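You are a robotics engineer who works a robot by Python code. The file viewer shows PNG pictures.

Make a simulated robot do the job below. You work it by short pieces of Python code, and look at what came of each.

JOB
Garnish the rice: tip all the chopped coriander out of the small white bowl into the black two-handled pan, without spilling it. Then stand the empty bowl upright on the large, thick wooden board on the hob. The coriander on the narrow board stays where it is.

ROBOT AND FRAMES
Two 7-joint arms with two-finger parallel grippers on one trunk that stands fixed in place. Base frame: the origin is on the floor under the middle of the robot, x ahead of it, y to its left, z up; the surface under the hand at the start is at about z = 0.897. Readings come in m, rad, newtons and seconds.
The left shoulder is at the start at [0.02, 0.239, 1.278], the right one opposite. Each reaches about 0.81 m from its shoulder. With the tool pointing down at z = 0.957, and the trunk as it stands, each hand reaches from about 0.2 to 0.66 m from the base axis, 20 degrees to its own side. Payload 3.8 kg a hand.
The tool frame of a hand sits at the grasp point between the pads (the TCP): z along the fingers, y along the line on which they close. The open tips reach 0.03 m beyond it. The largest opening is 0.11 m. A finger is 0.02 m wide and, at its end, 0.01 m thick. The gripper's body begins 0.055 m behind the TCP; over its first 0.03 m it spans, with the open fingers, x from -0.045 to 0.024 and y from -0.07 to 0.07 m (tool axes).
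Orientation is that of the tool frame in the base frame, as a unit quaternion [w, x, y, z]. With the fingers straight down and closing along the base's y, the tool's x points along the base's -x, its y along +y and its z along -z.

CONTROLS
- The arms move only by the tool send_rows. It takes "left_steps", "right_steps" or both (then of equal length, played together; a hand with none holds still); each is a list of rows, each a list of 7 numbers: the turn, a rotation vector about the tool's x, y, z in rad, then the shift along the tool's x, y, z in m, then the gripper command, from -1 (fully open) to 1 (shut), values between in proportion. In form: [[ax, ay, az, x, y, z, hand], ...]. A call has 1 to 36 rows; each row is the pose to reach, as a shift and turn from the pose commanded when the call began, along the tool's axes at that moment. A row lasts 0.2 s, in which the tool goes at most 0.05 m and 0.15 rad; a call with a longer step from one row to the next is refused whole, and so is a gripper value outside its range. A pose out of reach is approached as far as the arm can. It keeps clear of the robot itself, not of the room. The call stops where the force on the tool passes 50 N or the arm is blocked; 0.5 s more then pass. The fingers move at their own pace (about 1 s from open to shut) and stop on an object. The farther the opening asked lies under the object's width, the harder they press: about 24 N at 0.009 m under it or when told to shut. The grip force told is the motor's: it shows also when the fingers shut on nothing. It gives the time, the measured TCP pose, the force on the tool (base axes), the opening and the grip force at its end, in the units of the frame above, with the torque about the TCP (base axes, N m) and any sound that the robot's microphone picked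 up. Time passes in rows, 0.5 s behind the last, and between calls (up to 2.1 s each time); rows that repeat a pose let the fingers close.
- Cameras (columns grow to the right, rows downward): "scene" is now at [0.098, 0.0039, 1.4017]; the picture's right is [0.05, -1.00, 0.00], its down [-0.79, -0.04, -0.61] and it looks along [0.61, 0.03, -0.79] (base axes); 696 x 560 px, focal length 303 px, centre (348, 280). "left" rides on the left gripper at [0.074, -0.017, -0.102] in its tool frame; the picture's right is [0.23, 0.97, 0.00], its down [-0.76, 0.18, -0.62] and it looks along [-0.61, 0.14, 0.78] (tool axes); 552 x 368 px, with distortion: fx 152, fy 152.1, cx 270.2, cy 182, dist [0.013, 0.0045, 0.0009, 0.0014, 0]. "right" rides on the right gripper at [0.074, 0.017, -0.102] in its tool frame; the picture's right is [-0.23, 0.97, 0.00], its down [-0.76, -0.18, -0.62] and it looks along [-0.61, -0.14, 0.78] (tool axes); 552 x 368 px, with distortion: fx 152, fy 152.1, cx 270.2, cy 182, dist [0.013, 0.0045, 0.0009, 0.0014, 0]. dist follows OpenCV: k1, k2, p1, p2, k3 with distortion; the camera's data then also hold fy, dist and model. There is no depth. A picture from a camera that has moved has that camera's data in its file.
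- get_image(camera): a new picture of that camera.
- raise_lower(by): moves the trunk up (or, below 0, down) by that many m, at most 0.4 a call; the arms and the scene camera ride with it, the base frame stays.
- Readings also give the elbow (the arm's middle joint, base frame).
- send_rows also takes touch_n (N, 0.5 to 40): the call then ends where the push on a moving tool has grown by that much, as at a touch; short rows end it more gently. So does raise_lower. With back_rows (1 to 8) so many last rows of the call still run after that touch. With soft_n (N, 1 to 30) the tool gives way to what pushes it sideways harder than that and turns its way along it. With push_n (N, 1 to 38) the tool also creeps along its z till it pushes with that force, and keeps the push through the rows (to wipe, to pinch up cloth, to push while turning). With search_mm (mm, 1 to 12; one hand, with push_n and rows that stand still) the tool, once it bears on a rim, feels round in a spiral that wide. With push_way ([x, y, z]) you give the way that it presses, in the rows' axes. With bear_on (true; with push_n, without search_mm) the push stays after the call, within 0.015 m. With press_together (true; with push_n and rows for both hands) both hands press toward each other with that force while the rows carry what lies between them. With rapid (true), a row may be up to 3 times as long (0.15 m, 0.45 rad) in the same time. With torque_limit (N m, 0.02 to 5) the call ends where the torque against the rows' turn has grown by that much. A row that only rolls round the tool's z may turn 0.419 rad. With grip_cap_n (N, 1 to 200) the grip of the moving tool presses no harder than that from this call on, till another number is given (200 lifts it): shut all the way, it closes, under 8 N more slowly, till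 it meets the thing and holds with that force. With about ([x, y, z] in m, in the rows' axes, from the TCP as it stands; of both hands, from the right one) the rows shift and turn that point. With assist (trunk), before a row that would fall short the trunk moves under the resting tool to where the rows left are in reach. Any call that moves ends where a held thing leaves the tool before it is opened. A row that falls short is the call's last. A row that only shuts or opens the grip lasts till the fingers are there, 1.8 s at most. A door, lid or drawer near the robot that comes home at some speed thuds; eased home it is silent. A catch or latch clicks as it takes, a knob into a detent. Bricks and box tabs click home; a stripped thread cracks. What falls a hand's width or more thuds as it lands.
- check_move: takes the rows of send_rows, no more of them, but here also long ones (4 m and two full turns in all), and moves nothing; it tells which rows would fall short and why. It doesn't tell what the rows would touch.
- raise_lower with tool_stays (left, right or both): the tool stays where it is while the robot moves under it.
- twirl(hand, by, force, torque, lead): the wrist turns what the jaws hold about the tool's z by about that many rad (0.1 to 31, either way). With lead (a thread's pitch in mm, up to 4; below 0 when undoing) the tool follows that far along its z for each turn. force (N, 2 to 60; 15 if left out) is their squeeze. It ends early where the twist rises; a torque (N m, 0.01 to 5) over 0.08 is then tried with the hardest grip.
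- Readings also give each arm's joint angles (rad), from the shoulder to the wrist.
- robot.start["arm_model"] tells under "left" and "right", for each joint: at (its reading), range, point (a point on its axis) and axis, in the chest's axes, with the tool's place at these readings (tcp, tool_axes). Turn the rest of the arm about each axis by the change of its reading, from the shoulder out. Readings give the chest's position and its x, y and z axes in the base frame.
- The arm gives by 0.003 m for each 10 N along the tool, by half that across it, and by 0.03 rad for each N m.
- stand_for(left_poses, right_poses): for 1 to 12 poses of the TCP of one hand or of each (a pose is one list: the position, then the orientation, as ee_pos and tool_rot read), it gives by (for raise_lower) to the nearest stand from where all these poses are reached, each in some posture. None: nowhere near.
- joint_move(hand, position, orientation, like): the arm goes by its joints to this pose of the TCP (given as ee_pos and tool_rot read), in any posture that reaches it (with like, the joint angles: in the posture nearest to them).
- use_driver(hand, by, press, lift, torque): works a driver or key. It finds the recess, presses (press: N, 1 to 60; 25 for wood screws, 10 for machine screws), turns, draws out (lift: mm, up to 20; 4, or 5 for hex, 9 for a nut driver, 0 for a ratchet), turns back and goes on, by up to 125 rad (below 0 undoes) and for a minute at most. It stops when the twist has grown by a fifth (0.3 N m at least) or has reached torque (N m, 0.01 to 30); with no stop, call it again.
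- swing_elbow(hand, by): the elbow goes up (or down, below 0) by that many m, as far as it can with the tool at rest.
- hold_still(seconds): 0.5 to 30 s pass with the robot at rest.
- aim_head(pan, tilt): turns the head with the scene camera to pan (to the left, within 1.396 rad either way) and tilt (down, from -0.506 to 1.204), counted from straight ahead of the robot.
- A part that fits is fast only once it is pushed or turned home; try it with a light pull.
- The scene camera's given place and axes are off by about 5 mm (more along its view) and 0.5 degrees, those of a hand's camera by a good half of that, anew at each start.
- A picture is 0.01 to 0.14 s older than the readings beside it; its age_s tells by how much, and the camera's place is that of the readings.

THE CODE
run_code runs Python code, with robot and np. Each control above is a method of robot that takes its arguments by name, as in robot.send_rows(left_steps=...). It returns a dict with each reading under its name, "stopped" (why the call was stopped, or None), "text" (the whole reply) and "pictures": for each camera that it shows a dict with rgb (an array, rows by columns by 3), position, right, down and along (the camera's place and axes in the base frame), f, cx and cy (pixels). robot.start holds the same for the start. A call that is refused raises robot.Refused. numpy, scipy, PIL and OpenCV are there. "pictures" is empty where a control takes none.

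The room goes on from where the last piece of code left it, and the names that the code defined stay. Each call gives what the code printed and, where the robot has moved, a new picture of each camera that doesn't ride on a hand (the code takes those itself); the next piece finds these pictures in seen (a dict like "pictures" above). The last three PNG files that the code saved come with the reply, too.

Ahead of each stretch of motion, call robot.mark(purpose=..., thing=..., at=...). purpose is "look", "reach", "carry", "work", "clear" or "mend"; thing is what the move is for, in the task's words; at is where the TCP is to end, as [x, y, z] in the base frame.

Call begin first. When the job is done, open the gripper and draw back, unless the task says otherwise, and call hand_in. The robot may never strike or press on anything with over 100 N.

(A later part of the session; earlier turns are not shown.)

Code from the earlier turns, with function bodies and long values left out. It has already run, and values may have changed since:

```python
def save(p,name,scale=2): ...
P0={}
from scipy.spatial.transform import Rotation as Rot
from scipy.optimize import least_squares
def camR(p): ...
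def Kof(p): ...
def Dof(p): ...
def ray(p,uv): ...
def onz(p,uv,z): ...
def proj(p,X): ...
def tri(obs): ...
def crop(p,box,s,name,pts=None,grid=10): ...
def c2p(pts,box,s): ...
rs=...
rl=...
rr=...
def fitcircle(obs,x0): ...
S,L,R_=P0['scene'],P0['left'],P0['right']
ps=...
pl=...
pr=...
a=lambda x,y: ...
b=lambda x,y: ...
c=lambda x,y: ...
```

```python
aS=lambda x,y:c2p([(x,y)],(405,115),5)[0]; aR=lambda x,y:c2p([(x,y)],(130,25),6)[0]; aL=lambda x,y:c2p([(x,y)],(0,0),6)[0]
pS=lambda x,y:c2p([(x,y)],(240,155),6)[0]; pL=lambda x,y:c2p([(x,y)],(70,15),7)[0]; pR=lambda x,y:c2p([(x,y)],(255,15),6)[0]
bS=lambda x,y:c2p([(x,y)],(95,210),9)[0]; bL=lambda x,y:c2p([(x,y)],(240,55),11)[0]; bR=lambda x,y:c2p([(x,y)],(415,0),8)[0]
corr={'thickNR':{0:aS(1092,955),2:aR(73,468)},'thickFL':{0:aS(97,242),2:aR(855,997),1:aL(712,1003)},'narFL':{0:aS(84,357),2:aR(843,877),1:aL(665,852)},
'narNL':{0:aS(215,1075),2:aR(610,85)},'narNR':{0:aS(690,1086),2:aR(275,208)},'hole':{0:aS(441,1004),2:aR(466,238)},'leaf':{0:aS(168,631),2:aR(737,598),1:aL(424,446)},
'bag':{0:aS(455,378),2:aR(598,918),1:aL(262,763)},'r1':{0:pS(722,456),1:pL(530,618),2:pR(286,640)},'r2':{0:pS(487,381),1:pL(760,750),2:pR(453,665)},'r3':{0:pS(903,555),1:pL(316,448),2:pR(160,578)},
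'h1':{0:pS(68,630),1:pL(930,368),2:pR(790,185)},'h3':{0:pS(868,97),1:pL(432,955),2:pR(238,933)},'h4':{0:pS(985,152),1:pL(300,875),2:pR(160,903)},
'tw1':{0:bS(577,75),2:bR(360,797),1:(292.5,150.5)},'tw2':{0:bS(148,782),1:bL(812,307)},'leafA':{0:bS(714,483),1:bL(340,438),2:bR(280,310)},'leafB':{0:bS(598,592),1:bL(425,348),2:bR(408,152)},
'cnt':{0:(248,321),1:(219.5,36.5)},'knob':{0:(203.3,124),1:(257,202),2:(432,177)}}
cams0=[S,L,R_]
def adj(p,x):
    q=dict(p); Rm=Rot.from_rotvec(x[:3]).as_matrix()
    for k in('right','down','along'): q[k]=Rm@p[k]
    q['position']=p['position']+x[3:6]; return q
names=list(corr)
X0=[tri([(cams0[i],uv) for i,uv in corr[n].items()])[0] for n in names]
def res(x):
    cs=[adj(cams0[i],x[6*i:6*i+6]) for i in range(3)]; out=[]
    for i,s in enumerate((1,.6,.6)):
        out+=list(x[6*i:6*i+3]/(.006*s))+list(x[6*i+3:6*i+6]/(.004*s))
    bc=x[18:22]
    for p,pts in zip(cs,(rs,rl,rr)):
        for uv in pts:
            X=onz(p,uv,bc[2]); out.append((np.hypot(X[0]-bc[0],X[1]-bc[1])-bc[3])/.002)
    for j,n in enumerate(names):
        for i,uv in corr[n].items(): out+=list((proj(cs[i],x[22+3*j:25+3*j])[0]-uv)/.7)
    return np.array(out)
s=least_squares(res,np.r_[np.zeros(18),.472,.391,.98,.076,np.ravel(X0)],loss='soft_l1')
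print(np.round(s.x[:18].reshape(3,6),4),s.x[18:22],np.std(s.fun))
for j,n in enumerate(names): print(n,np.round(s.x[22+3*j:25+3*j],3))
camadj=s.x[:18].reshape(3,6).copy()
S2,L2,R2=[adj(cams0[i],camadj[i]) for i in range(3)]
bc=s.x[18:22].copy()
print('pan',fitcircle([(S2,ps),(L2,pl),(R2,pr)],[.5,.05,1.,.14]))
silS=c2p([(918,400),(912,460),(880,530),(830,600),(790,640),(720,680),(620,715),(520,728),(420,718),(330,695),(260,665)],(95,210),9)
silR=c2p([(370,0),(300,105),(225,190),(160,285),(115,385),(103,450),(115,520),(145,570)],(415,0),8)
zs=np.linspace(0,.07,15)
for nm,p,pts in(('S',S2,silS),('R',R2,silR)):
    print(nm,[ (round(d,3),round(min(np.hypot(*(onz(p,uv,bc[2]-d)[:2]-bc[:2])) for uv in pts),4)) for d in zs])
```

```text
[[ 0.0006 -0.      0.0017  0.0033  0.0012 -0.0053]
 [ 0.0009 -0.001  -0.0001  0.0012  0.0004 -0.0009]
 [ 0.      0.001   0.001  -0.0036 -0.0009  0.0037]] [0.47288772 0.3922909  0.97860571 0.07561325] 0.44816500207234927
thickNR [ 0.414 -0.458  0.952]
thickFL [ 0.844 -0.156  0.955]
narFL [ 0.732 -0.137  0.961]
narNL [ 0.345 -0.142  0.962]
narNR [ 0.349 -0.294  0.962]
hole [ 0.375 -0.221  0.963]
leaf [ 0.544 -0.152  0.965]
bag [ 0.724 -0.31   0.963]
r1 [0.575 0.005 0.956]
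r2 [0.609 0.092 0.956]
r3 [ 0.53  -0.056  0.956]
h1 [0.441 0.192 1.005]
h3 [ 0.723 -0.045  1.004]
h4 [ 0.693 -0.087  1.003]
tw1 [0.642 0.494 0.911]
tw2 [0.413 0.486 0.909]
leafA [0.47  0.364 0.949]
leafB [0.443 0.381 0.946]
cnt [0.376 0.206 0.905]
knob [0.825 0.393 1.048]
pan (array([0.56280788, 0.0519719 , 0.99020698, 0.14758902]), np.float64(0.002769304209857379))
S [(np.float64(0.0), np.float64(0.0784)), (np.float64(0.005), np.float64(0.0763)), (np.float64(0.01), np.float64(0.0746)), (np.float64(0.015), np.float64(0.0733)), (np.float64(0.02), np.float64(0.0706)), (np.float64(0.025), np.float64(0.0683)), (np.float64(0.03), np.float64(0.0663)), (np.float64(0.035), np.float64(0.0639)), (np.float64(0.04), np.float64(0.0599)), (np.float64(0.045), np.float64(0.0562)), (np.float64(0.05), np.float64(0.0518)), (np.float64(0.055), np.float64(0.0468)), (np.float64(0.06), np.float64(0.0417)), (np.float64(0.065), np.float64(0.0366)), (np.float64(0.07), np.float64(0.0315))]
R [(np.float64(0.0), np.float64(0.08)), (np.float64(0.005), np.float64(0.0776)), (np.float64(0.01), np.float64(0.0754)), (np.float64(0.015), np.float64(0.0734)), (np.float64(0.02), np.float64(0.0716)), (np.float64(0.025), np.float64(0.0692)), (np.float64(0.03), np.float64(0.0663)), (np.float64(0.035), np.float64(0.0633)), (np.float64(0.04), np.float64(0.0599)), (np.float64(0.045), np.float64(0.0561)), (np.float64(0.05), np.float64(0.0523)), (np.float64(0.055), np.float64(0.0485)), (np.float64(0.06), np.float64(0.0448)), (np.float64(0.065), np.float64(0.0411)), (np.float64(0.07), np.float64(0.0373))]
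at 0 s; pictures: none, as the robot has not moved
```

```python
AM=robot.start['arm_model']; CH=np.array([0.0013,-0.0002,1.2778])
def rodr(a,t):
    K=np.array([[0,-a[2],a[1]],[a[2],0,-a[0]],[-a[1],a[0],0]]); return np.eye(3)+np.sin(t)*K+(1-np.cos(t))*K@K
class Arm:
    def __init__(s,h):
        m=AM[h]; s.q0=np.array(m['at']); s.rng=np.array(m['range']); s.pt=np.array(m['point']); s.ax=np.array(m['axis']); s.ax/=np.linalg.norm(s.ax,axis=1)[:,None]
        s.tcp=np.array(m['tcp']); s.R0=Rot.from_matrix(np.array(m['tool_axes']).T).as_matrix()
    def fk(s,q,ch=CH):
        Rm=np.eye(3);t=np.zeros(3);P=[];A=[]
        for i in range(7):
            P.append(Rm@s.pt[i]+t+ch);A.append(Rm@s.ax[i])
            Ri=rodr(s.ax[i],q[i]-s.q0[i]); t=t+Rm@(s.pt[i]-Ri@s.pt[i]); Rm=Rm@Ri
        return Rm@s.tcp+t+ch,Rm@s.R0,np.array(P),np.array(A)
    def ik(s,q,p,Rm,ch=CH,it=12):
        q=q.copy(); mid=s.rng.mean(1); hw=(s.rng[:,1]-s.rng[:,0])/2
        for k in range(it):
            pp,RR,P,A=s.fk(q,ch); e=np.r_[p-pp,.3*Rot.from_matrix(Rm@RR.T).as_rotvec()]
            if k>2 and np.linalg.norm(e)<2e-4: break
            J=np.vstack([np.cross(A,pp-P).T,.3*A.T]); Ji=J.T@np.linalg.inv(J@J.T+1e-4*np.eye(6))
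            x=(q-mid)/hw; dq=Ji@e
            if k<3: dq+=(np.eye(7)-Ji@J)@(-.12*x**5)
            q=np.clip(q+np.clip(dq,-.3,.3),s.rng[:,0]+.02,s.rng[:,1]-.02)
        return q,np.linalg.norm(e)
AL,AR=Arm('left'),Arm('right')
for q4 in (0.035,.2,.4,.6,.8):
    q=AL.q0.copy();q[3]=q4;_,_,P,_=AL.fk(q);print(q4,np.linalg.norm(P[5]-P[1]))
D=np.radians; ez=np.array([0,0,1.])
RB=.0756; HB=.074
def grasp_in_bowl(alpha,beta,sgn,depth=0.0):
    u=np.array([1.,0,0]);t=np.array([0,1.,0]);d=np.sin(alpha)*u-np.cos(alpha)*ez;n=np.cos(alpha)*u+np.sin(alpha)*ez
    z=np.cos(beta)*d+np.sin(beta)*t;y=sgn*n;x=np.cross(y,z)
    return -(RB-.001)*u+depth*d,np.array([x,y,z]).T
def Rz(a): return rodr(ez,a)
def bowl_pour(lip,pdir,gam,th):
    # pdir: azimuth of pouring; gam: azimuth of the lip in the bowl frame
    v=np.array([np.cos(pdir),np.sin(pdir),0]);Rb=rodr(np.cross(ez,v),th)@Rz(pdir-gam)
    return lip-Rb@(RB*np.array([np.cos(gam),np.sin(gam),0])),Rb
BC=np.array([.473,.392,.9786]); PAN=np.array([.563,.052,.99]); PL=np.array([.485,-.372,.953+HB])
from scipy.spatial.transform import Slerp
def interp(a,b,n):
    sl=Slerp([0,1],Rot.from_matrix([a[1],b[1]])); return [(a[0]+(b[0]-a[0])*s,sl(s).as_matrix()) for s in np.linspace(0,1,n+1)[1:]]
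def evalc(phi,beta,sgn,pdir,gam,phi2,verbose=False):
    g,G=grasp_in_bowl(D(20),beta,sgn); T=lambda B:(B[0]+B[1]@g,B[1]@G)
    p0,R0,_,_=AL.fk(AL.q0); v=np.array([np.cos(pdir),np.sin(pdir),0])
    pick=T((BC,Rz(phi))); path=interp((p0,R0),pick,6); marks=[len(path)-1]
    B=[bowl_pour(np.r_[PAN[:2],0]-.04*v+ez*np.interp(th,[0,70,130],[1.09,1.03,1.03]),pdir,gam,D(th)) for th in np.linspace(0,130,8)]
    path+=[T(b) for b in interp((BC,Rz(phi)),B[0],4)];marks.append(len(path)-1)
    path+=[T(b) for b in B[1:]];marks.append(len(path)-1)
    path+=[T(b) for b in B[-2:1:-2]]
    path+=[T(b) for b in interp(B[2],(PL+.06*ez,Rz(phi2)),6)]+[T((PL,Rz(phi2)))];marks.append(len(path)-1)
    q=AL.q0.copy();Q=[q];E=[];W=[]
    for p,Rm in path:
        q,e=AL.ik(q,p,Rm);Q.append(q);E.append(e)
        if e>.004 and not verbose: return None
        W.append(AL.fk(q)[2][[3,5]])
    Q=np.array(Q);W=np.array(W);mar=np.minimum(Q-AL.rng[:,0],AL.rng[:,1]-Q)
    if verbose:
        for i in range(len(E)): print(i,'*' if i in marks else ' ',np.round(Q[i+1],2),round(E[i],4),np.round(W[i].ravel(),2))
    return np.abs(np.diff(Q,axis=0)).sum(),mar[7:,[0,1,2,4,5,6]].min(),Q[-1,3],W[:,1,2].min(),W[:,0,2].min()
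import time,itertools
t=time.time();out=[]
for beta,sgn,phi,pd,gam in itertools.product((-25,0,25),(1,-1),(-90,-45,0),(-135,-90,-45,180,135,90),(-45,0,45)):
    phi2=-53-beta*1.1
    r=evalc(D(phi),D(beta),sgn,D(pd),D(gam),D(phi2))
    if r: out.append((r,beta,sgn,phi,pd,gam))
    if time.time()-t>50: print('cut',beta,sgn);break
out.sort(key=lambda o:o[0][0])
for o in out[:30]: print(np.round(o[0],2),o[1:])
print(len(out),time.time()-t)
```

```text
0.035 0.621015688218415
0.2 0.6228825891951387
0.4 0.6194747913527007
0.6 0.609887305997767
0.8 0.5942164057105536
0 11.618337631225586
at 0 s; pictures: none, as the robot has not moved
```

```python
print(evalc(D(-45),D(0),1,D(-90),D(0),D(-53),True))
print(evalc(D(-45),D(0),-1,D(-90),D(0),D(-53),True))
```

```text
0   [-0.57  2.29  0.72  1.52  2.12 -1.55  0.02] 0.0 [0.16 0.47 1.46 0.44 0.37 1.49]
1   [-0.6   2.13  0.7   1.71  1.96 -1.4  -0.29] 0.0 [0.15 0.5  1.42 0.42 0.39 1.42]
2   [-0.65  1.99  0.65  1.83  1.82 -1.25 -0.66] 0.0 [0.13 0.53 1.38 0.4  0.41 1.36]
3   [-0.72  1.88  0.59  1.87  1.73 -1.09 -1.09] 0.0001 [0.11 0.54 1.35 0.39 0.44 1.29]
4   [-0.83  1.83  0.52  1.83  1.74 -0.9  -1.59] 0.0001 [0.11 0.55 1.32 0.38 0.46 1.22]
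5 * [-1.01  1.86  0.48  1.72  1.89 -0.71 -2.19] 0.0002 [0.12 0.54 1.31 0.37 0.49 1.16]
6   [-1.04  2.03  0.54  1.67  2.06 -0.75 -2.35] 0.0001 [0.17 0.52 1.34 0.42 0.45 1.19]
7   [-1.1   2.18  0.66  1.58  2.19 -0.84 -2.51] 0.0001 [0.21 0.49 1.35 0.46 0.41 1.21]
8   [-1.13  2.37  0.74  1.42  2.33 -0.94 -2.7 ] 0.0106 [0.25 0.45 1.36 0.51 0.36 1.25]
9 * [-1.13  2.55  0.78  1.2   2.48 -1.08 -2.9 ] 0.0407 [0.28 0.4  1.38 0.56 0.32 1.3 ]
10   [-1.13  2.55  0.92  1.23  2.1  -1.28 -2.6 ] 0.0589 [0.28 0.4  1.38 0.56 0.29 1.33]
11   [-1.13  2.55  1.08  1.24  1.8  -1.56 -2.39] 0.1245 [0.28 0.4  1.38 0.55 0.27 1.37]
12   [-1.13  2.55  1.15  1.25  1.61 -1.83 -2.24] 0.2125 [0.28 0.4  1.39 0.55 0.26 1.39]
13   [-1.13  2.55  1.11  1.25  1.55 -1.99 -2.09] 0.3093 [0.28 0.4  1.39 0.55 0.26 1.38]
14   [-1.13  2.55  0.97  1.23  1.6  -1.99 -1.92] 0.4176 [0.28 0.4  1.38 0.56 0.29 1.34]
15   [-1.13  2.55  0.82  1.17  1.74 -1.99 -1.69] 0.5434 [0.28 0.4  1.38 0.56 0.32 1.31]
16 * [-1.13  2.55  0.73  1.05  2.02 -1.99 -1.39] 0.6519 [0.28 0.4  1.38 0.57 0.37 1.31]
17   [-1.13  2.55  0.83  1.16  1.74 -1.99 -1.69] 0.5401 [0.28 0.4  1.38 0.56 0.32 1.32]
18   [-1.13  2.55  1.11  1.25  1.55 -1.99 -2.09] 0.3091 [0.28 0.4  1.39 0.55 0.26 1.38]
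19   [-1.13  2.55  1.11  1.24  1.77 -1.58 -2.39] 0.1247 [0.28 0.4  1.39 0.55 0.27 1.38]
20   [-1.13  2.55  1.16  1.34  1.85 -1.5  -2.1 ] 0.1615 [0.28 0.4  1.39 0.53 0.24 1.38]
21   [-1.13  2.55  1.2   1.43  1.88 -1.39 -1.82] 0.2104 [0.28 0.4  1.39 0.52 0.21 1.38]
22   [-1.13  2.55  1.24  1.51  1.86 -1.26 -1.53] 0.2708 [0.28 0.4  1.39 0.5  0.19 1.39]
23   [-1.13  2.55  1.27  1.58  1.79 -1.13 -1.21] 0.3426 [0.28 0.4  1.39 0.48 0.18 1.39]
24   [-1.13  2.55  1.29  1.65  1.64 -1.02 -0.84] 0.4219 [0.28 0.4  1.39 0.47 0.16 1.39]
25   [-1.13  2.55  1.33  1.6   1.42 -0.97 -0.39] 0.4688 [0.28 0.4  1.39 0.47 0.17 1.4 ]
26 * [-1.13  2.55  1.25  1.64  1.27 -0.91 -0.26] 0.485 [0.28 0.4  1.39 0.47 0.17 1.38]
(np.float64(21.410518854322987), np.float64(0.020000000000000018), np.float64(1.640545995017289), np.float64(1.157240221930203), np.float64(1.3116928723512082))
0   [-0.56  2.32  0.67  1.46  2.22 -1.55  0.48] 0.0 [0.17 0.46 1.46 0.45 0.38 1.49]
1   [-0.58  2.19  0.61  1.61  2.15 -1.4   0.62] 0.0 [0.15 0.49 1.43 0.44 0.41 1.42]
2   [-0.62  2.08  0.54  1.7   2.07 -1.24  0.74] 0.0 [0.14 0.51 1.4  0.42 0.43 1.36]
3   [-0.68  1.98  0.46  1.76  1.99 -1.07  0.83] 0.0 [0.13 0.53 1.37 0.41 0.45 1.29]
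4   [-0.77  1.92  0.4   1.76  1.94 -0.88  0.9 ] 0.0 [0.13 0.54 1.35 0.39 0.47 1.22]
5 * [-0.93  1.91  0.36  1.72  1.97 -0.66  0.92] 0.0001 [0.13 0.54 1.33 0.37 0.49 1.16]
6   [-1.    2.06  0.47  1.67  2.11 -0.72  0.76] 0.0001 [0.17 0.52 1.34 0.42 0.45 1.19]
7   [-1.07  2.21  0.6   1.58  2.24 -0.81  0.6 ] 0.0001 [0.21 0.49 1.35 0.46 0.41 1.21]
8   [-1.13  2.38  0.72  1.42  2.35 -0.94  0.43] 0.0036 [0.25 0.45 1.36 0.51 0.36 1.24]
9 * [-1.13  2.55  0.77  1.2   2.49 -1.08  0.24] 0.0383 [0.28 0.4  1.38 0.56 0.32 1.3 ]
10   [-1.13  2.55  0.91  1.23  2.11 -1.28  0.54] 0.0598 [0.28 0.4  1.38 0.56 0.29 1.32]
11   [-1.13  2.55  1.08  1.24  1.8  -1.56  0.75] 0.1245 [0.28 0.4  1.38 0.55 0.27 1.37]
12   [-1.13  2.55  1.15  1.25  1.61 -1.83  0.9 ] 0.2124 [0.28 0.4  1.39 0.55 0.26 1.39]
13   [-1.13  2.55  1.11  1.25  1.55 -1.99  1.05] 0.3092 [0.28 0.4  1.39 0.55 0.26 1.38]
14   [-1.13  2.55  0.97  1.23  1.6  -1.99  1.22] 0.4176 [0.28 0.4  1.38 0.56 0.29 1.34]
15   [-1.13  2.55  0.82  1.17  1.74 -1.99  1.46] 0.5434 [0.28 0.4  1.38 0.56 0.32 1.31]
16 * [-1.13  2.55  0.73  1.05  2.02 -1.99  1.75] 0.6521 [0.28 0.4  1.38 0.57 0.37 1.31]
17   [-1.13  2.55  0.83  1.16  1.74 -1.99  1.45] 0.54 [0.28 0.4  1.38 0.56 0.32 1.32]
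18   [-1.13  2.55  1.11  1.25  1.55 -1.99  1.05] 0.3091 [0.28 0.4  1.39 0.55 0.26 1.38]
19   [-1.13  2.55  1.11  1.24  1.77 -1.58  0.76] 0.1246 [0.28 0.4  1.39 0.55 0.27 1.38]
20   [-1.13  2.55  1.16  1.34  1.85 -1.5   1.04] 0.1615 [0.28 0.4  1.39 0.53 0.24 1.38]
21   [-1.13  2.55  1.2   1.43  1.88 -1.39  1.32] 0.2103 [0.28 0.4  1.39 0.52 0.21 1.38]
22   [-1.13  2.55  1.24  1.51  1.86 -1.26  1.62] 0.2708 [0.28 0.4  1.39 0.5  0.19 1.39]
23   [-1.13  2.55  1.27  1.58  1.79 -1.13  1.93] 0.3426 [0.28 0.4  1.39 0.48 0.18 1.39]
24   [-1.13  2.55  1.29  1.65  1.64 -1.02  2.3 ] 0.4219 [0.28 0.4  1.39 0.47 0.16 1.39]
25   [-1.13  2.55  1.33  1.6   1.42 -0.97  2.75] 0.4687 [0.28 0.4  1.39 0.47 0.17 1.4 ]
26 * [-1.13  2.55  1.25  1.64  1.27 -0.91  2.88] 0.4848 [0.28 0.4  1.39 0.47 0.17 1.38]
(np.float64(19.078400197402956), np.float64(0.020000000000000018), np.float64(1.6413662201047083), np.float64(1.157182624636222), np.float64(1.3251102944211621))
at 0 s; pictures: none, as the robot has not moved
```

```python
def quat(Rm):
    x,y,z,w=Rot.from_matrix(Rm).as_quat(); return [float(w),float(x),float(y),float(z)]
def q2R(q): return Rot.from_quat([q[1],q[2],q[3],q[0]]).as_matrix()
def best_ik(A,p,Rm,seeds,dz=(-.3,.1),mar=.03):
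    best=None
    for sd in seeds:
        def r(x):
            pp,RR,_,_=A.fk(x[:7],CH+ez*x[7]); return np.r_[pp-p,.3*Rot.from_matrix(Rm@RR.T).as_rotvec(),1e-3*x[7]]
        lo=np.r_[A.rng[:,0]+mar,dz[0]];hi=np.r_[A.rng[:,1]-mar,dz[1]]
        s=least_squares(r,np.clip(np.r_[sd,-.05],lo+1e-4,hi-1e-4),bounds=(lo,hi),max_nfev=40)
        e=np.linalg.norm(s.fun[:6])
        if best is None or e<best[0]: best=(e,s.x)
    return best
seedsL=[np.array([1.3,-.3,j3,.7,j5,j6,0]) for j3,j5,j6 in((-1.5,1.5,-1),(1.5,0,1),(-1.5,-1.5,1),(1.5,1.5,1),(1.5,-1.5,-1))]
t=time.time()
for c in ([.46,-.35],):
  for beta in (0,30,45,60):
    row=[]
    for ph in (-60,-75,-90,-105,-120,-135):
        g,G=grasp_in_bowl(D(20),D(beta),1); Rb=Rz(D(ph)); p=np.r_[c,.953+HB]+Rb@g
        e,x=best_ik(AL,p,Rb@G,seedsL[:3]); row.append((ph,round(e,3)))
    print(c,beta,row,np.round(x,2))
print(time.time()-t)
for beta,ph in((0,-70),(30,-105),(45,-120),(60,-135),(-45,-25),(-60,-15)):
    g,G=grasp_in_bowl(D(20),D(beta),1); Rb=Rz(D(ph)); p=np.r_[.46,-.35,.953+HB]+Rb@g
    r=robot.stand_for(left_poses=[list(map(float,p))+quat(Rb@G)]); print(beta,ph,r['text'])
```

```text
[0.46, -0.35] 0 [(-60, np.float64(0.029)), (-75, np.float64(0.026)), (-90, np.float64(0.034)), (-105, np.float64(0.052)), (-120, np.float64(0.078)), (-135, np.float64(0.107))] [ 1.57 -0.37 -1.57  0.68 -1.25  1.3   0.25 -0.08]
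[0.46, -0.35] 30 [(-60, np.float64(0.067)), (-75, np.float64(0.037)), (-90, np.float64(0.016)), (-105, np.float64(0.007)), (-120, np.float64(0.012)), (-135, np.float64(0.031))] [ 1.57 -0.37 -1.57  0.75 -1.44  0.92  0.39 -0.1 ]
[0.46, -0.35] 45 [(-60, np.float64(0.091)), (-75, np.float64(0.054)), (-90, np.float64(0.021)), (-105, np.float64(0.0)), (-120, np.float64(0.0)), (-135, np.float64(0.0))] [ 1.48 -0.37 -1.58  0.81 -1.73  0.69  0.58 -0.09]
[0.46, -0.35] 60 [(-60, np.float64(0.114)), (-75, np.float64(0.071)), (-90, np.float64(0.032)), (-105, np.float64(0.0)), (-120, np.float64(0.0)), (-135, np.float64(0.0))] [ 1.29 -0.33 -1.76  0.9  -2.49  0.37  1.26 -0.  ]
8.431157350540161
0 -70 by: None
30 -105 by: -0.1
45 -120 by: -0.1
60 -135 by: -0.1
-45 -25 by: -0.1
-60 -15 by: -0.1
at 0 s; pictures: scene
```

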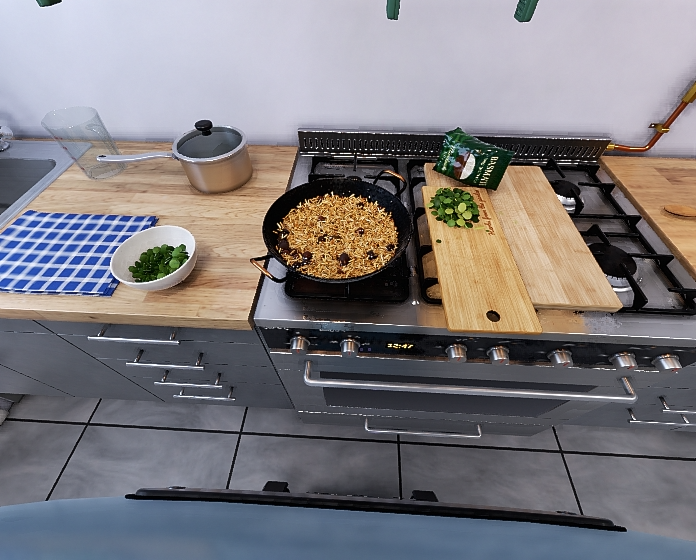

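```python
def slack(c,beta,ph,al=20,depth=.008,sgn=1,dz=(-.3,.1),mar=.03):
    g,G=grasp_in_bowl(D(al),D(beta),sgn,depth); Rb=Rz(D(ph)); p=np.r_[c,.953+HB]+Rb@g
    w=p-.19*(Rb@G)[:,2]
    # wrist-only feasibility: how far further right the wrist could go
    def r(x):
        _,_,P,_=AL.fk(np.r_[x[:4],0,0,0],CH+ez*x[4]); return np.r_[P[5]-(w+np.array([0,-x[5],0])),1e-3*(x[5]-.3)]
    lo=np.r_[AL.rng[:4,0]+mar,dz[0],-.3];hi=np.r_[AL.rng[:4,1]-mar,dz[1],.3]
    s=least_squares(r,[1.5,-.3,-1.57,.8,np.mean(dz),0],bounds=(lo,hi)); return round(s.x[5],3),np.round(s.x[:5],2)
for c in ([.47,-.36],[.49,-.37]):
  for beta in (40,45,50,55,60):
    print(c,beta,[(ph,float(slack(c,beta,ph)[0])) for ph in (-105,-115,-125,-135,-145)],slack(c,beta,-125)[1])
for dz in (0,-.05,-.1,-.15,-.2): print(dz,slack([.48,-.365],50,-122,dz=(dz-.001,dz+.001)))
```

```text
[0.47, -0.36] 40 [(-105, -0.015), (-115, -0.01), (-125, -0.014), (-135, -0.028), (-145, -0.052)] [ 1.57 -0.37 -1.57  0.85 -0.12]
[0.47, -0.36] 45 [(-105, -0.012), (-115, -0.004), (-125, -0.005), (-135, -0.015), (-145, -0.036)] [ 1.57 -0.37 -1.57  0.9  -0.13]
[0.47, -0.36] 50 [(-105, -0.011), (-115, -0.0), (-125, 0.003), (-135, -0.005), (-145, -0.023)] [ 1.57 -0.37 -1.57  0.94 -0.14]
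[0.47, -0.36] 55 [(-105, -0.012), (-115, 0.003), (-125, 0.009), (-135, 0.004), (-145, -0.011)] [ 1.57 -0.37 -1.57  0.98 -0.16]
[0.47, -0.36] 60 [(-105, -0.013), (-115, 0.004), (-125, 0.013), (-135, 0.012), (-145, -0.001)] [ 1.57 -0.37 -1.57  1.01 -0.17]
[0.49, -0.37] 40 [(-105, -0.031), (-115, -0.028), (-125, -0.035), (-135, -0.052), (-145, -0.08)] [ 1.57 -0.37 -1.57  0.78 -0.12]
[0.49, -0.37] 45 [(-105, -0.027), (-115, -0.021), (-125, -0.024), (-135, -0.038), (-145, -0.063)] [ 1.57 -0.37 -1.57  0.82 -0.13]
[0.49, -0.37] 50 [(-105, -0.025), (-115, -0.016), (-125, -0.016), (-135, -0.026), (-145, -0.048)] [ 1.57 -0.37 -1.57  0.87 -0.14]
[0.49, -0.37] 55 [(-105, -0.025), (-115, -0.012), (-125, -0.009), (-135, -0.016), (-145, -0.034)] [ 1.57 -0.37 -1.57  0.91 -0.16]
[0.49, -0.37] 60 [(-105, -0.025), (-115, -0.01), (-125, -0.004), (-135, -0.008), (-145, -0.023)] [ 1.57 -0.37 -1.57  0.94 -0.17]
0 (np.float64(-0.017), array([ 1.22, -0.37, -1.57,  0.85, -0.  ]))
-0.05 (np.float64(-0.01), array([ 1.34, -0.37, -1.57,  0.9 , -0.05]))
-0.1 (np.float64(-0.007), array([ 1.46, -0.37, -1.57,  0.93, -0.1 ]))
-0.15 (np.float64(-0.006), array([ 1.59, -0.37, -1.57,  0.94, -0.15]))
-0.2 (np.float64(-0.007), array([ 1.71, -0.37, -1.57,  0.92, -0.2 ]))
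at 0 s; pictures: none, as the robot has not moved
```

```python
CH2=CH-.1*ez; PL=np.array([.465,-.355,.953+HB])
def evalc(phi,beta,sgn,pdir,gam,phi2,seed,verbose=False,thmax=130):
    g,G=grasp_in_bowl(D(20),beta,sgn,.008); T=lambda B:(B[0]+B[1]@g,B[1]@G)
    v=np.array([np.cos(pdir),np.sin(pdir),0])
    pick=T((BC,Rz(phi))); path=[pick]; marks=[0]
    B=[bowl_pour(np.r_[PAN[:2],0]-.04*v+ez*np.interp(th,[0,70,130],[1.09,1.03,1.03]),pdir,gam,D(th)) for th in np.linspace(0,thmax,8)]
    path+=[T(b) for b in interp((BC,Rz(phi)),B[0],4)];marks.append(len(path)-1)
    path+=[T(b) for b in B[1:]];marks.append(len(path)-1)
    path+=[T(b) for b in B[-2:1:-2]]
    path+=[T(b) for b in interp(B[2],(PL+.04*ez,Rz(phi2)),6)]+[T((PL,Rz(phi2)))];marks.append(len(path)-1)
    q=np.array(seed,float)
    for k in range(4): q,e=AL.ik(q,*pick,ch=CH2,it=25)
    Q=[];E=[];W=[]
    for p,Rm in path:
        q,e=AL.ik(q,p,Rm,ch=CH2,it=25);Q.append(q);E.append(e)
        if e>.012 and not verbose: return None
        W.append(AL.fk(q,CH2)[2][[3,5]])
    Q=np.array(Q);W=np.array(W);mar=np.minimum(Q-AL.rng[:,0],AL.rng[:,1]-Q)
    if verbose:
        for i in range(len(E)): print(i,'*' if i in marks else ' ',np.round(Q[i],2),round(E[i],4),np.round(W[i].ravel(),2))
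    return np.abs(np.diff(Q,axis=0)).sum(),mar[:,[0,2,4,5,6]].min(),max(E),W[:,1,2].min(),W[:,0,2].min()
seeds=[[.6,.8,-1,1.7,0,.8,0],[.6,.8,-1,1.7,2,-.8,0],[.6,.8,-1,1.7,-2,.8,0],[.6,.8,-1,1.7,0,-.8,0],[.6,.8,-1,1.7,1.,-.8,2],[.6,.8,-1,1.7,-1.,.8,2],[.6,.8,-1,1.7,1.,-.8,-2],[.6,.8,-1,1.7,-1.,.8,-2]]
t=time.time();out=[]
for sgn,phi,pd,gam,si in itertools.product((1,-1),(-90,),(-150,-120,-90),(-30,0,30),range(8)):
    r=evalc(D(phi),D(50),sgn,D(pd),D(gam),D(-122),seeds[si])
    if r: out.append((r,sgn,phi,pd,gam,si))
    if time.time()-t>55: print('cut',sgn,pd);break
out.sort(key=lambda o:o[0][0])
for o in out[:40]: print(np.round(o[0],3),o[1:])
print(len(out),time.time()-t)
if not out:
    evalc(D(-90),D(50),1,D(-120),D(0),D(-122),seeds[0],True)
```

```text
[1.5465e+01 3.7100e-01 8.0000e-03 1.0390e+00 1.0730e+00] (-1, -90, -120, -30, 4)
[15.516  0.136  0.     1.039  1.129] (1, -90, -120, -30, 3)
[16.158  0.161  0.     1.039  1.066] (1, -90, -120, -30, 6)
[16.372  0.076  0.     1.086  1.152] (1, -90, -90, 0, 3)
[16.488  0.175  0.     1.086  1.099] (-1, -90, -120, 0, 4)
[16.578  0.081  0.     1.086  1.159] (1, -90, -90, 0, 0)
[1.6851e+01 1.9500e-01 4.0000e-03 1.0860e+00 1.0670e+00] (-1, -90, -120, 0, 1)
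[17.002  0.031  0.     1.086  1.156] (1, -90, -120, 0, 0)
[17.134  0.056  0.     1.086  1.115] (1, -90, -90, 0, 5)
[17.162  0.02   0.     1.086  1.112] (1, -90, -120, 0, 5)
[1.7267e+01 2.0000e-02 4.0000e-03 1.0860e+00 1.1000e+00] (-1, -90, -90, 0, 4)
[17.378  0.094  0.     1.086  1.106] (-1, -90, -90, 0, 7)
[1.7426e+01 2.0900e-01 8.0000e-03 1.0860e+00 1.0450e+00] (-1, -90, -120, 0, 0)
[17.46   0.091  0.     1.086  1.1  ] (-1, -90, -90, 0, 2)
[1.7584e+01 2.1100e-01 9.0000e-03 1.0860e+00 1.0430e+00] (-1, -90, -120, 0, 3)
[1.7773e+01 2.0000e-02 2.0000e-03 1.0860e+00 1.0720e+00] (1, -90, -90, 0, 6)
[1.7829e+01 2.0000e-02 9.0000e-03 1.0860e+00 1.0640e+00] (-1, -90, -90, 0, 1)
[18.452  0.02   0.     1.086  1.043] (1, -90, -90, 0, 2)
[1.8489e+01 2.0000e-02 1.1000e-02 1.0860e+00 1.0410e+00] (-1, -90, -90, 0, 0)
[1.855e+01 2.000e-02 1.100e-02 1.086e+00 1.042e+00] (-1, -90, -90, 0, 3)
[1.8582e+01 2.0000e-02 1.0000e-03 1.0860e+00 1.0470e+00] (1, -90, -120, 0, 2)
[19.22   0.913  0.     1.039  0.952] (-1, -90, -150, -30, 4)
[20.577  0.897  0.     1.039  0.906] (-1, -90, -150, -30, 1)
[21.054  0.851  0.     1.039  0.901] (-1, -90, -150, -30, 0)
[2.1195e+01 8.4700e-01 1.0000e-03 1.0390e+00 9.0100e-01] (-1, -90, -150, -30, 3)
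25 9.78847074508667
at 0 s; pictures: none, as the robot has not moved
```

```python
np.set_printoptions(suppress=True,linewidth=150)
print(evalc(D(-90),D(50),1,D(-90),D(0),D(-122),seeds[3],True))
print(evalc(D(-90),D(50),-1,D(-110),D(0),D(-122),seeds[4],True))
for sg in (1,-1):
    g,G=grasp_in_bowl(D(20),D(50),sg,.008); print(sg,np.round(Rz(D(-90))@G,2).T)
def rows_from(p0,R0,poses,grips):
    if np.isscalar(grips): grips=[grips]*len(poses)
    return [[float(v) for v in np.r_[Rot.from_matrix(R0.T@Rm).as_rotvec(),R0.T@(p-p0),gr]] for (p,Rm),gr in zip(poses,grips)]
pL0=np.array(robot.start['left_ee_pos']);RL0=q2R(robot.start['left_tool_rot'])
pR0=np.array(robot.start['right_ee_pos']);RR0=q2R(robot.start['right_tool_rot'])
for sg in (1,-1):
    g,G=grasp_in_bowl(D(20),D(50),sg,.008); T=lambda B:(B[0]+B[1]@g,B[1]@G)
    pd=D(-100);v=np.array([np.cos(pd),np.sin(pd),0])
    B=[bowl_pour(np.r_[PAN[:2],0]-.04*v+ez*np.interp(th,[0,70,130],[1.09,1.03,1.03]),pd,0,D(th)) for th in (0,45,90,130)]
    ps_=[T((BC+.08*ez,Rz(D(-90)))),T((BC,Rz(D(-90))))]+[T(b) for b in B]
    r=robot.check_move(left_steps=rows_from(pL0,RL0,ps_,0)); print(sg,r['text'])
```

```text
0 * [ 1.42  1.58 -1.71  1.87  1.44 -0.37 -2.65] 0.0001 [0.05 0.56 1.17 0.33 0.51 1.09]
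1   [ 1.45  1.49 -1.65  1.96  1.16 -0.5  -2.29] 0.0 [0.08 0.56 1.17 0.35 0.45 1.11]
2   [ 1.48  1.36 -1.59  2.    1.03 -0.65 -2.08] 0.0 [0.12 0.55 1.17 0.37 0.39 1.14]
3   [ 1.52  1.2  -1.54  1.99  0.97 -0.8  -1.94] 0.0 [0.17 0.53 1.17 0.39 0.34 1.17]
4 * [ 1.56  1.03 -1.5   1.94  0.95 -0.92 -1.86] 0.0 [0.21 0.5  1.18 0.42 0.28 1.2 ]
5   [ 1.7   0.91 -1.54  1.94  0.92 -1.21 -1.99] 0.0 [0.24 0.48 1.21 0.42 0.24 1.24]
6   [ 1.81  0.75 -1.62  1.9   0.88 -1.46 -2.1 ] 0.0 [0.27 0.44 1.24 0.42 0.18 1.26]
7   [ 1.9   0.55 -1.73  1.83  0.83 -1.66 -2.21] 0.0 [0.3  0.38 1.27 0.42 0.11 1.26]
8   [ 1.97  0.33 -1.87  1.73  0.81 -1.79 -2.31] 0.0 [0.31 0.32 1.29 0.42 0.04 1.24]
9   [ 2.02  0.09 -2.02  1.59  0.82 -1.87 -2.45] 0.0001 [ 0.32  0.24  1.31  0.42 -0.02  1.21]
10   [ 2.02 -0.14 -2.18  1.43  0.81 -1.91 -2.61] 0.0 [ 0.31  0.17  1.3   0.42 -0.08  1.17]
11 * [ 1.95 -0.34 -2.35  1.27  0.75 -1.93 -2.8 ] 0.0001 [ 0.3   0.11  1.27  0.42 -0.11  1.11]
12   [ 2.03 -0.15 -2.19  1.43  0.82 -1.9  -2.6 ] 0.0 [ 0.31  0.17  1.3   0.42 -0.08  1.17]
13   [ 2.05  0.3  -1.97  1.73  0.89 -1.73 -2.25] 0.0001 [0.31 0.31 1.31 0.42 0.04 1.24]
14   [ 1.95  0.74 -1.8   1.9   0.94 -1.37 -2.03] 0.0001 [0.26 0.43 1.27 0.42 0.18 1.26]
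15   [ 1.9   0.6  -1.74  1.89  0.97 -1.34 -1.93] 0.0 [0.29 0.4  1.26 0.41 0.12 1.25]
16   [ 1.84  0.45 -1.69  1.83  0.98 -1.29 -1.85] 0.0 [0.31 0.35 1.26 0.4  0.07 1.24]
17   [ 1.78  0.28 -1.65  1.73  0.97 -1.22 -1.8 ] 0.0 [0.33 0.3  1.24 0.4  0.01 1.23]
18   [ 1.71  0.1  -1.62  1.58  0.95 -1.12 -1.78] 0.0 [ 0.34  0.24  1.22  0.4  -0.05  1.21]
19   [ 1.64 -0.1  -1.59  1.36  0.93 -0.99 -1.81] 0.0 [ 0.34  0.18  1.2   0.4  -0.12  1.2 ]
20   [ 1.56 -0.33 -1.57  1.05  0.96 -0.82 -1.91] 0.0001 [ 0.32  0.11  1.17  0.4  -0.18  1.17]
21 * [ 1.49 -0.34 -1.61  1.03  0.89 -0.77 -1.88] 0.0 [ 0.31  0.1   1.15  0.4  -0.18  1.13]
(np.float64(16.371701258631486), np.float64(0.07592121174783828), np.float64(0.0001163802620914911), np.float64(1.0858857735796508), np.float64(1.1518603984178863))
0 * [ 0.74  1.58 -1.04  1.87  1.45 -0.36  0.5 ] 0.0 [0.05 0.56 1.17 0.33 0.51 1.09]
1   [ 0.83  1.41 -0.95  1.86  1.36 -0.57  0.54] 0.0 [0.09 0.55 1.14 0.37 0.46 1.11]
2   [ 0.94  1.21 -0.9   1.8   1.32 -0.76  0.52] 0.0 [0.14 0.53 1.11 0.41 0.41 1.14]
3   [ 1.07  1.   -0.9   1.69  1.3  -0.9   0.48] 0.0 [0.2  0.5  1.1  0.46 0.37 1.17]
4 * [ 1.2   0.79 -0.93  1.52  1.31 -0.99  0.4 ] 0.0 [0.25 0.45 1.11 0.5  0.32 1.2 ]
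5   [ 1.33  0.77 -1.03  1.61  1.08 -1.12  0.43] 0.0 [0.27 0.45 1.13 0.49 0.28 1.24]
6   [ 1.45  0.72 -1.15  1.69  0.86 -1.28  0.44] 0.0 [0.28 0.43 1.16 0.47 0.22 1.26]
7   [ 1.54  0.63 -1.28  1.76  0.65 -1.45  0.42] 0.0 [0.3  0.4  1.18 0.45 0.16 1.26]
8   [ 1.62  0.5  -1.44  1.8   0.46 -1.61  0.37] 0.0 [0.32 0.37 1.2  0.42 0.09 1.24]
9   [ 1.69  0.35 -1.61  1.79  0.31 -1.76  0.29] 0.0 [0.33 0.32 1.22 0.4  0.03 1.21]
10   [ 1.73  0.19 -1.78  1.75  0.17 -1.87  0.19] 0.0 [ 0.34  0.27  1.22  0.38 -0.02  1.17]
11 * [ 1.73  0.04 -1.96  1.67  0.04 -1.95  0.07] 0.0 [ 0.34  0.22  1.22  0.37 -0.05  1.11]
12   [ 1.7   0.2  -1.75  1.75  0.14 -1.88  0.16] 0.0 [ 0.34  0.27  1.22  0.38 -0.02  1.17]
13   [ 1.6   0.5  -1.41  1.8   0.45 -1.62  0.35] 0.0 [0.32 0.37 1.19 0.42 0.09 1.24]
14   [ 1.43  0.71 -1.13  1.69  0.85 -1.29  0.43] 0.0 [0.28 0.43 1.15 0.47 0.22 1.26]
15   [ 1.42  0.58 -1.14  1.72  0.84 -1.33  0.59] 0.0 [0.3  0.39 1.15 0.46 0.16 1.25]
16   [ 1.4   0.42 -1.16  1.7   0.81 -1.34  0.73] 0.0 [0.32 0.35 1.14 0.45 0.09 1.24]
17   [ 1.39  0.25 -1.19  1.63  0.78 -1.32  0.85] 0.0 [0.34 0.29 1.13 0.43 0.02 1.23]
18   [ 1.37  0.06 -1.21  1.51  0.74 -1.26  0.94] 0.0 [ 0.34  0.23  1.12  0.42 -0.04  1.21]
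19   [ 1.35 -0.14 -1.24  1.33  0.71 -1.15  1.01] 0.0 [ 0.33  0.17  1.12  0.41 -0.11  1.19]
20   [ 1.34 -0.37 -1.26  1.05  0.7  -0.99  1.03] 0.0001 [ 0.31  0.1   1.12  0.4  -0.18  1.17]
21 * [ 1.28 -0.36 -1.32  1.03  0.67 -0.92  1.06] 0.0 [ 0.3   0.1   1.1   0.4  -0.18  1.13]
(np.float64(15.383041131285383), np.float64(0.056628414719026354), np.float64(5.6042371428141786e-05), np.float64(1.085852012288045), np.float64(1.1010363844531592))
1 [[ 0.64  0.26  0.72]
 [ 0.   -0.94  0.34]
 [ 0.77 -0.22 -0.6 ]]
-1 [[-0.64 -0.26 -0.72]
 [-0.    0.94 -0.34]
 [ 0.77 -0.22 -0.6 ]]
1 left hand would fall short: row 2, 3, 4, 5, 6 (row 2: joint 1 at its end (1 is at the shoulder); short by 0.018 m and 0.0 rad; another posture of the arm reaches the last pose; with assist the robot looks for a place from which the rows are in reach)
-1 left hand would fall short: row 2, 5, 6 (row 2: joint 1 at its end (1 is at the shoulder); short by 0.018 m and 0.0 rad; another posture of the arm reaches the last pose; with assist the robot looks for a place from which the rows are in reach)
at 0 s; pictures: scene
```

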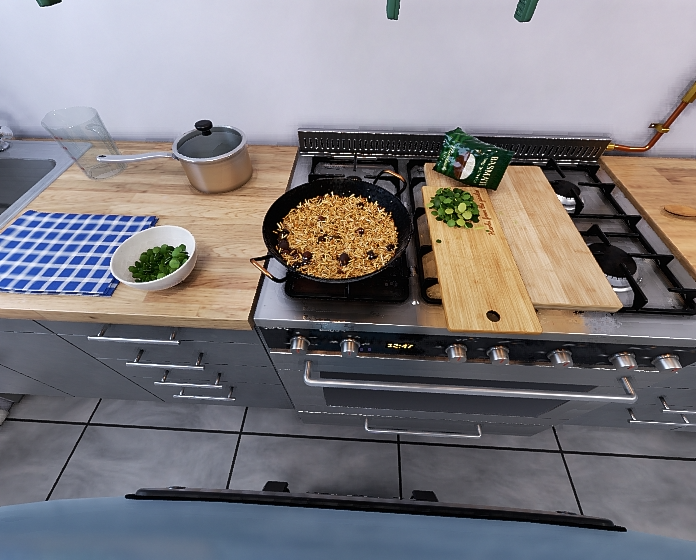

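```python
def grasp_in_bowl(alpha,beta,sgn,depth=0.0):
    u=np.array([1.,0,0]);t=np.array([0,1.,0]);d=np.sin(alpha)*u-np.cos(alpha)*ez;n=np.cos(alpha)*u+np.sin(alpha)*ez
    z=np.cos(beta)*d+np.sin(beta)*t;y=sgn*n;x=np.cross(y,z)
    return -(RB-.002)*u+depth*d,np.array([x,y,z]).T
print('leaf',tri([(S2,bS(335,532)),(L2,bL(628,468)),(R2,bR(690,105))]))
print(evalc(D(-95),D(50),-1,D(-125),D(0),D(-122),[.6,1.2,-.8,1.8,1.3,-.4,.4],True))
g,G=grasp_in_bowl(D(20),D(50),-1,.008)
PHI=D(-95); Rg=Rz(PHI)@G; pg=BC+Rz(PHI)@g
dwall=Rz(PHI)@np.array([np.sin(D(20)),0,-np.cos(D(20))])
ppre=pg-.06*dwall-.05*Rg[:,2]
print(pg,ppre)
for sd in ([.6,1.2,-.8,1.8,1.3,-.4,.4],[.6,.8,-.6,1.8,1.3,-.4,.4],[1.,1.2,-1.2,1.8,1.3,-.4,.4]):
    q=np.array(sd)
    for k in range(2): q,e=AL.ik(q,ppre,Rg,ch=CH2,it=25)
    print(np.round(q,2),e)
    for s_ in np.linspace(0,1,6):
        p,Rm,P,_=AL.fk(AL.q0+(q-AL.q0)*s_,CH2); print('   ',np.round(p,2),np.round(Rm[:,2],2),np.round(P[3],2))
```

```text
leaf (array([0.45472119, 0.44261107, 0.94875777]), [array([-0.1, -0.5]), array([ 0.4, -0.7]), array([-1.2,  1.1])])
0 * [ 0.5   1.55 -0.77  1.8   1.72 -0.4   0.16] 0.0 [0.05 0.56 1.16 0.34 0.52 1.09]
1   [ 0.64  1.29 -0.65  1.74  1.55 -0.71  0.2 ] 0.0 [0.1  0.54 1.11 0.39 0.47 1.11]
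2   [ 0.84  1.03 -0.66  1.62  1.47 -0.94  0.14] 0.0 [0.17 0.51 1.07 0.45 0.42 1.14]
3   [ 1.04  0.79 -0.72  1.41  1.46 -1.07  0.03] 0.0 [0.24 0.45 1.08 0.51 0.38 1.17]
4 * [ 1.23  0.54 -0.77  1.1   1.48 -1.16 -0.14] 0.0 [0.3  0.39 1.1  0.57 0.32 1.2 ]
5   [ 1.3   0.59 -0.88  1.28  1.26 -1.13 -0.08] 0.0 [0.3  0.4  1.12 0.55 0.29 1.24]
6   [ 1.37  0.61 -1.    1.47  1.01 -1.15  0.  ] 0.0 [0.3  0.4  1.14 0.52 0.24 1.26]
7   [ 1.43  0.6  -1.12  1.64  0.74 -1.23  0.07] 0.0 [0.3  0.4  1.15 0.48 0.18 1.26]
8   [ 1.48  0.55 -1.26  1.79  0.46 -1.35  0.1 ] 0.0 [0.31 0.38 1.16 0.44 0.13 1.24]
9   [ 1.53  0.47 -1.41  1.88  0.21 -1.5   0.07] 0.0 [0.32 0.36 1.17 0.4  0.07 1.21]
10   [ 1.55  0.37 -1.58  1.91 -0.04 -1.63 -0.01] 0.0 [0.33 0.33 1.17 0.37 0.03 1.17]
11 * [ 1.54  0.27 -1.77  1.89 -0.29 -1.73 -0.12] 0.0 [0.34 0.3  1.16 0.35 0.   1.11]
12   [ 1.51  0.37 -1.54  1.91 -0.07 -1.63 -0.05] 0.0 [0.33 0.33 1.16 0.37 0.03 1.17]
13   [ 1.44  0.54 -1.2   1.79  0.44 -1.37  0.07] 0.0 [0.31 0.38 1.15 0.44 0.13 1.24]
14   [ 1.35  0.6  -0.95  1.47  0.99 -1.17 -0.01] 0.0001 [0.3  0.4  1.13 0.52 0.24 1.26]
15   [ 1.33  0.49 -0.99  1.54  0.93 -1.22  0.21] 0.0 [0.31 0.37 1.12 0.5  0.17 1.25]
16   [ 1.32  0.35 -1.02  1.56  0.86 -1.25  0.42] 0.0 [0.33 0.33 1.11 0.48 0.1  1.24]
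17   [ 1.3   0.2  -1.06  1.53  0.79 -1.25  0.6 ] 0.0 [0.33 0.28 1.11 0.46 0.03 1.22]
18   [ 1.29  0.02 -1.1   1.44  0.73 -1.22  0.75] 0.0 [ 0.34  0.22  1.1   0.44 -0.04  1.21]
19   [ 1.28 -0.17 -1.14  1.29  0.67 -1.15  0.88] 0.0 [ 0.32  0.16  1.1   0.42 -0.11  1.19]
20   [ 1.29 -0.38 -1.19  1.04  0.64 -1.02  0.99] 0.0035 [ 0.3   0.09  1.11  0.4  -0.18  1.17]
21 * [ 1.24 -0.37 -1.26  1.03  0.62 -0.95  1.02] 0.0001 [ 0.3   0.1   1.09  0.4  -0.18  1.13]
(np.float64(17.29321370984465), np.float64(0.27983837764984565), np.float64(0.0035416147106125924), np.float64(1.0858496501274968), np.float64(1.074711595678442))
[0.47917619 0.46259418 0.97108246] [0.4437663  0.49732604 1.05766515]
[ 0.61  1.79 -0.79  1.85  2.13 -0.49 -0.09] 3.261520078353945e-05
    [0.47 0.36 1.26] [ 0.  0. -1.] [0.18 0.43 1.39]
    [0.45 0.45 1.25] [ 0.2  -0.   -0.98] [0.12 0.46 1.39]
    [0.44 0.51 1.22] [ 0.37 -0.03 -0.93] [0.07 0.5  1.37]
    [0.42 0.55 1.17] [ 0.52 -0.09 -0.85] [0.03 0.53 1.33]
    [0.43 0.54 1.11] [ 0.65 -0.17 -0.74] [0.01 0.55 1.28]
    [0.44 0.5  1.06] [ 0.74 -0.29 -0.6 ] [0.01 0.56 1.23]
[-0.34  1.25  0.6   1.85  1.59 -0.99  0.13] 7.658627534976818e-06
    [0.47 0.36 1.26] [ 0.  0. -1.] [0.18 0.43 1.39]
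    [0.46 0.43 1.22] [ 0.14 -0.07 -0.99] [0.14 0.48 1.35]
    [0.45 0.48 1.18] [ 0.29 -0.14 -0.95] [0.11 0.53 1.3 ]
    [0.45 0.5  1.13] [ 0.45 -0.2  -0.87] [0.07 0.55 1.23]
    [0.44 0.51 1.09] [ 0.6  -0.25 -0.76] [0.04 0.56 1.16]
    [0.44 0.5  1.06] [ 0.74 -0.29 -0.6 ] [0.02 0.55 1.09]
[ 1.03  1.74 -1.12  1.85  1.97 -0.58  0.01] 1.885545943995711e-05
    [0.47 0.36 1.26] [ 0.  0. -1.] [0.18 0.43 1.39]
    [0.44 0.47 1.27] [ 0.22  0.04 -0.97] [0.1  0.47 1.39]
    [0.4  0.56 1.23] [ 0.39  0.04 -0.92] [0.04 0.5  1.36]
    [0.39 0.59 1.17] [ 0.54 -0.02 -0.84] [-0.    0.53  1.31]
    [0.41 0.57 1.1 ] [ 0.66 -0.14 -0.74] [-0.01  0.55  1.25]
    [0.44 0.5  1.06] [ 0.74 -0.29 -0.6 ] [0.   0.56 1.2 ]
at 0 s; pictures: none, as the robot has not moved
```

```python
def green(p):
    a=p['rgb'].astype(float); return ((a[...,1]>a[...,2]*1.35+4)&(a[...,1]>a[...,0]*1.08))|(a.sum(2)<90)
Ms=[green(p) for p in (S2,L2,R2)]
for az in (40,50,60,70,80,90,100,110):
    row=[]
    for r in (.036,.042,.048,.052,.056,.06):
        top=None
        for d in np.arange(0.01,.06,.001):
            X=BC+np.array([r*np.cos(D(az)),r*np.sin(D(az)),-d]); ok=True
            for p,M in zip((S2,L2,R2),Ms):
                u,v=np.round(proj(p,X)[0]).astype(int)
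                if 0<=v<M.shape[0] and 0<=u<M.shape[1] and not M[v,u]: ok=False
            if ok: top=round(float(d),3);break
        row.append((r,top))
    print(az,row)
```

```text
40 [(0.036, 0.019), (0.042, 0.024), (0.048, 0.027), (0.052, 0.031), (0.056, 0.04), (0.06, 0.054)]
50 [(0.036, 0.018), (0.042, 0.022), (0.048, 0.026), (0.052, 0.032), (0.056, 0.044), (0.06, None)]
60 [(0.036, 0.017), (0.042, 0.024), (0.048, 0.028), (0.052, 0.031), (0.056, 0.042), (0.06, 0.053)]
70 [(0.036, 0.018), (0.042, 0.021), (0.048, 0.026), (0.052, 0.031), (0.056, 0.058), (0.06, None)]
80 [(0.036, 0.023), (0.042, 0.029), (0.048, 0.035), (0.052, 0.047), (0.056, None), (0.06, None)]
90 [(0.036, 0.018), (0.042, 0.027), (0.048, 0.032), (0.052, 0.052), (0.056, None), (0.06, None)]
100 [(0.036, 0.024), (0.042, 0.023), (0.048, 0.027), (0.052, 0.036), (0.056, 0.036), (0.06, 0.053)]
110 [(0.036, 0.017), (0.042, 0.018), (0.048, 0.024), (0.052, 0.023), (0.056, 0.035), (0.06, None)]
at 0 s; pictures: none, as the robot has not moved
```

```python
g,G=grasp_in_bowl(D(20),D(50),-1,.006)
PHI=D(-90); Rg=Rz(PHI)@G; pg=BC+Rz(PHI)@g
dwall=Rz(PHI)@np.array([np.sin(D(20)),0,-np.cos(D(20))])
ppre=pg-.045*dwall-.04*Rg[:,2]
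print(pg,ppre)
def ik_fix(p,Rm,j,val,sd,ch):
    def r(x):
        pp,RR,_,_=AL.fk(x,ch); return np.r_[pp-p,.3*Rot.from_matrix(Rm@RR.T).as_rotvec(),.1*(x[j]-val)]
    s=least_squares(r,sd,bounds=(AL.rng[:,0],AL.rng[:,1])); return s.x,np.linalg.norm(s.fun)
for nm,p in(('pre',ppre),('grasp',pg)):
  for v in (1.5,1.3,1.15,1.0,.8,.6):
    q,e=ik_fix(p,Rg,1,v,[0,1.2,.2,1.85,1.5,-.9,.2],CH2); print(nm,np.round(q,2),round(e,4),np.round(AL.fk(q,CH2)[2][3],2))
```

```text
[0.473      0.46354788 0.97296184] [0.44235822 0.48773264 1.03940892]
pre [-1.15  1.41  1.14  1.92  1.6  -0.66  0.32] 0.0097 [0.   0.56 1.16]
pre [-0.59  1.3   0.71  1.93  1.5  -0.82  0.31] 0.0 [0.   0.55 1.11]
pre [-0.27  1.15  0.55  1.93  1.4  -1.02  0.28] 0.0 [0.01 0.54 1.06]
pre [-0.09  1.    0.52  1.93  1.3  -1.2   0.24] 0.0 [0.03 0.52 1.01]
pre [ 0.1   0.8   0.55  1.93  1.17 -1.43  0.15] 0.0 [0.07 0.48 0.97]
pre [ 0.27  0.6   0.62  1.93  1.01 -1.66  0.03] 0.0 [0.11 0.43 0.94]
grasp [-0.44  1.5   0.22  1.87  1.42 -0.45  0.47] 0.0 [0.04 0.56 1.15]
grasp [-0.22  1.3   0.16  1.87  1.34 -0.66  0.39] 0.0 [0.03 0.55 1.09]
grasp [-0.14  1.15  0.21  1.87  1.28 -0.82  0.33] 0.0 [0.03 0.54 1.05]
grasp [-0.06  1.    0.27  1.87  1.21 -0.98  0.26] 0.0 [0.04 0.51 1.01]
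grasp [ 0.04  0.8   0.36  1.87  1.11 -1.18  0.16] 0.0 [0.06 0.48 0.96]
grasp [ 0.15  0.6   0.46  1.87  0.99 -1.39  0.04] 0.0 [0.09 0.43 0.93]
at 0 s; pictures: none, as the robot has not moved
```

```python
ppre=pg-.06*dwall-.05*Rg[:,2]
fl=lambda a:[float(v) for v in a]
qlike,e=ik_fix(ppre,Rg,1,1.15,[0,1.2,.2,1.85,1.5,-.9,.2],CH2); print(ppre,qlike,e)
robot.mark(purpose='reach',thing='small white bowl',at=fl(ppre))
r=robot.raise_lower(by=-0.1); print(r['text'])
r=robot.joint_move(hand='left',position=fl(ppre),orientation=quat(Rg),like=fl(qlike)); print(r['text']); last=r
PL1=robot.get_image(camera='left')['pictures']['left']
cir=lambda c,R,n=48:np.array([c+R*np.array([np.cos(a),np.sin(a),0]) for a in np.linspace(0,2*np.pi,n,endpoint=False)])
crop(PL1,(0,0,552,368),2,'a.png',pts=proj(PL1,cir(BC,RB)),grid=50)
```

```text
[0.43469778 0.4950614  1.05954454] [-0.27526919  1.14999989  0.62111646  1.93520536  1.42678161 -1.08367471  0.27227869] 1.644894708174686e-08
time_s: 1.8
left_ee_pos: [0.464, 0.3593, 1.2633]
left_tool_rot: [0.002, 0.001, 1.0, 0.0]
left_contact_force: [0.3, -0.7, 0.0]
left_ft_torque: [-0.01, 0.01, -0.04]
left_grip_width: 0.1101
left_finger_force: 0.1
left_joint angles: [-0.559, 2.461, 0.703, 1.274, 2.283, -1.707, 0.305]
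left_elbow: [0.1777, 0.4292, 1.393]
right_ee_pos: [0.4804, -0.0775, 1.2544]
right_tool_rot: [0.001, 0.0, 1.0, 0.001]
right_contact_force: [-0.5, 0.4, -0.3]
right_ft_torque: [0.0, -0.03, -0.01]
right_grip_width: 0.1099
right_finger_force: 0.0
right_joint angles: [1.979, 0.241, -1.367, 1.143, -1.309, 1.997, -2.142]
right_elbow: [0.3098, -0.2854, 1.3146]
trunk travel left (down, up): [-0.275, 0.295]
chest position: [0.0002, -0.0001, 1.1811]
chest axes: [[1.0, 0.0, 0.0002], [0.0, 1.0, 0.0001], [-0.0002, -0.0001, 1.0]]
head pan, tilt: [0.051, 0.911]
time_s: 4.5
left_ee_pos: [0.434, 0.4971, 1.06]
left_tool_rot: [0.415, -0.075, 0.893, -0.157]
left_contact_force: [0.4, 1.0, 0.1]
left_ft_torque: [0.01, 0.02, -0.02]
left_grip_width: 0.1101
left_finger_force: 0.1
left_joint angles: [-0.415, 1.223, 0.679, 1.932, 1.477, -0.984, 0.288]
left_elbow: [0.0047, 0.5473, 1.0864]
right_ee_pos: [0.4805, -0.0769, 1.2523]
right_tool_rot: [0.0, 0.0, 1.0, 0.001]
right_contact_force: [0.8, 0.3, 0.0]
right_ft_torque: [0.01, 0.01, 0.0]
right_grip_width: 0.1099
right_finger_force: 0.0
right_joint angles: [1.981, 0.237, -1.367, 1.136, -1.309, 1.998, -2.143]
right_elbow: [0.3105, -0.2891, 1.314]
trunk travel left (down, up): [-0.275, 0.295]
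chest position: [0.0001, -0.0005, 1.1785]
chest axes: [[1.0, 0.0, 0.0001], [0.0, 1.0, 0.0], [-0.0001, 0.0, 1.0]]
head pan, tilt: [0.051, 0.911]
at 5 s; pictures: scene, a.png
```

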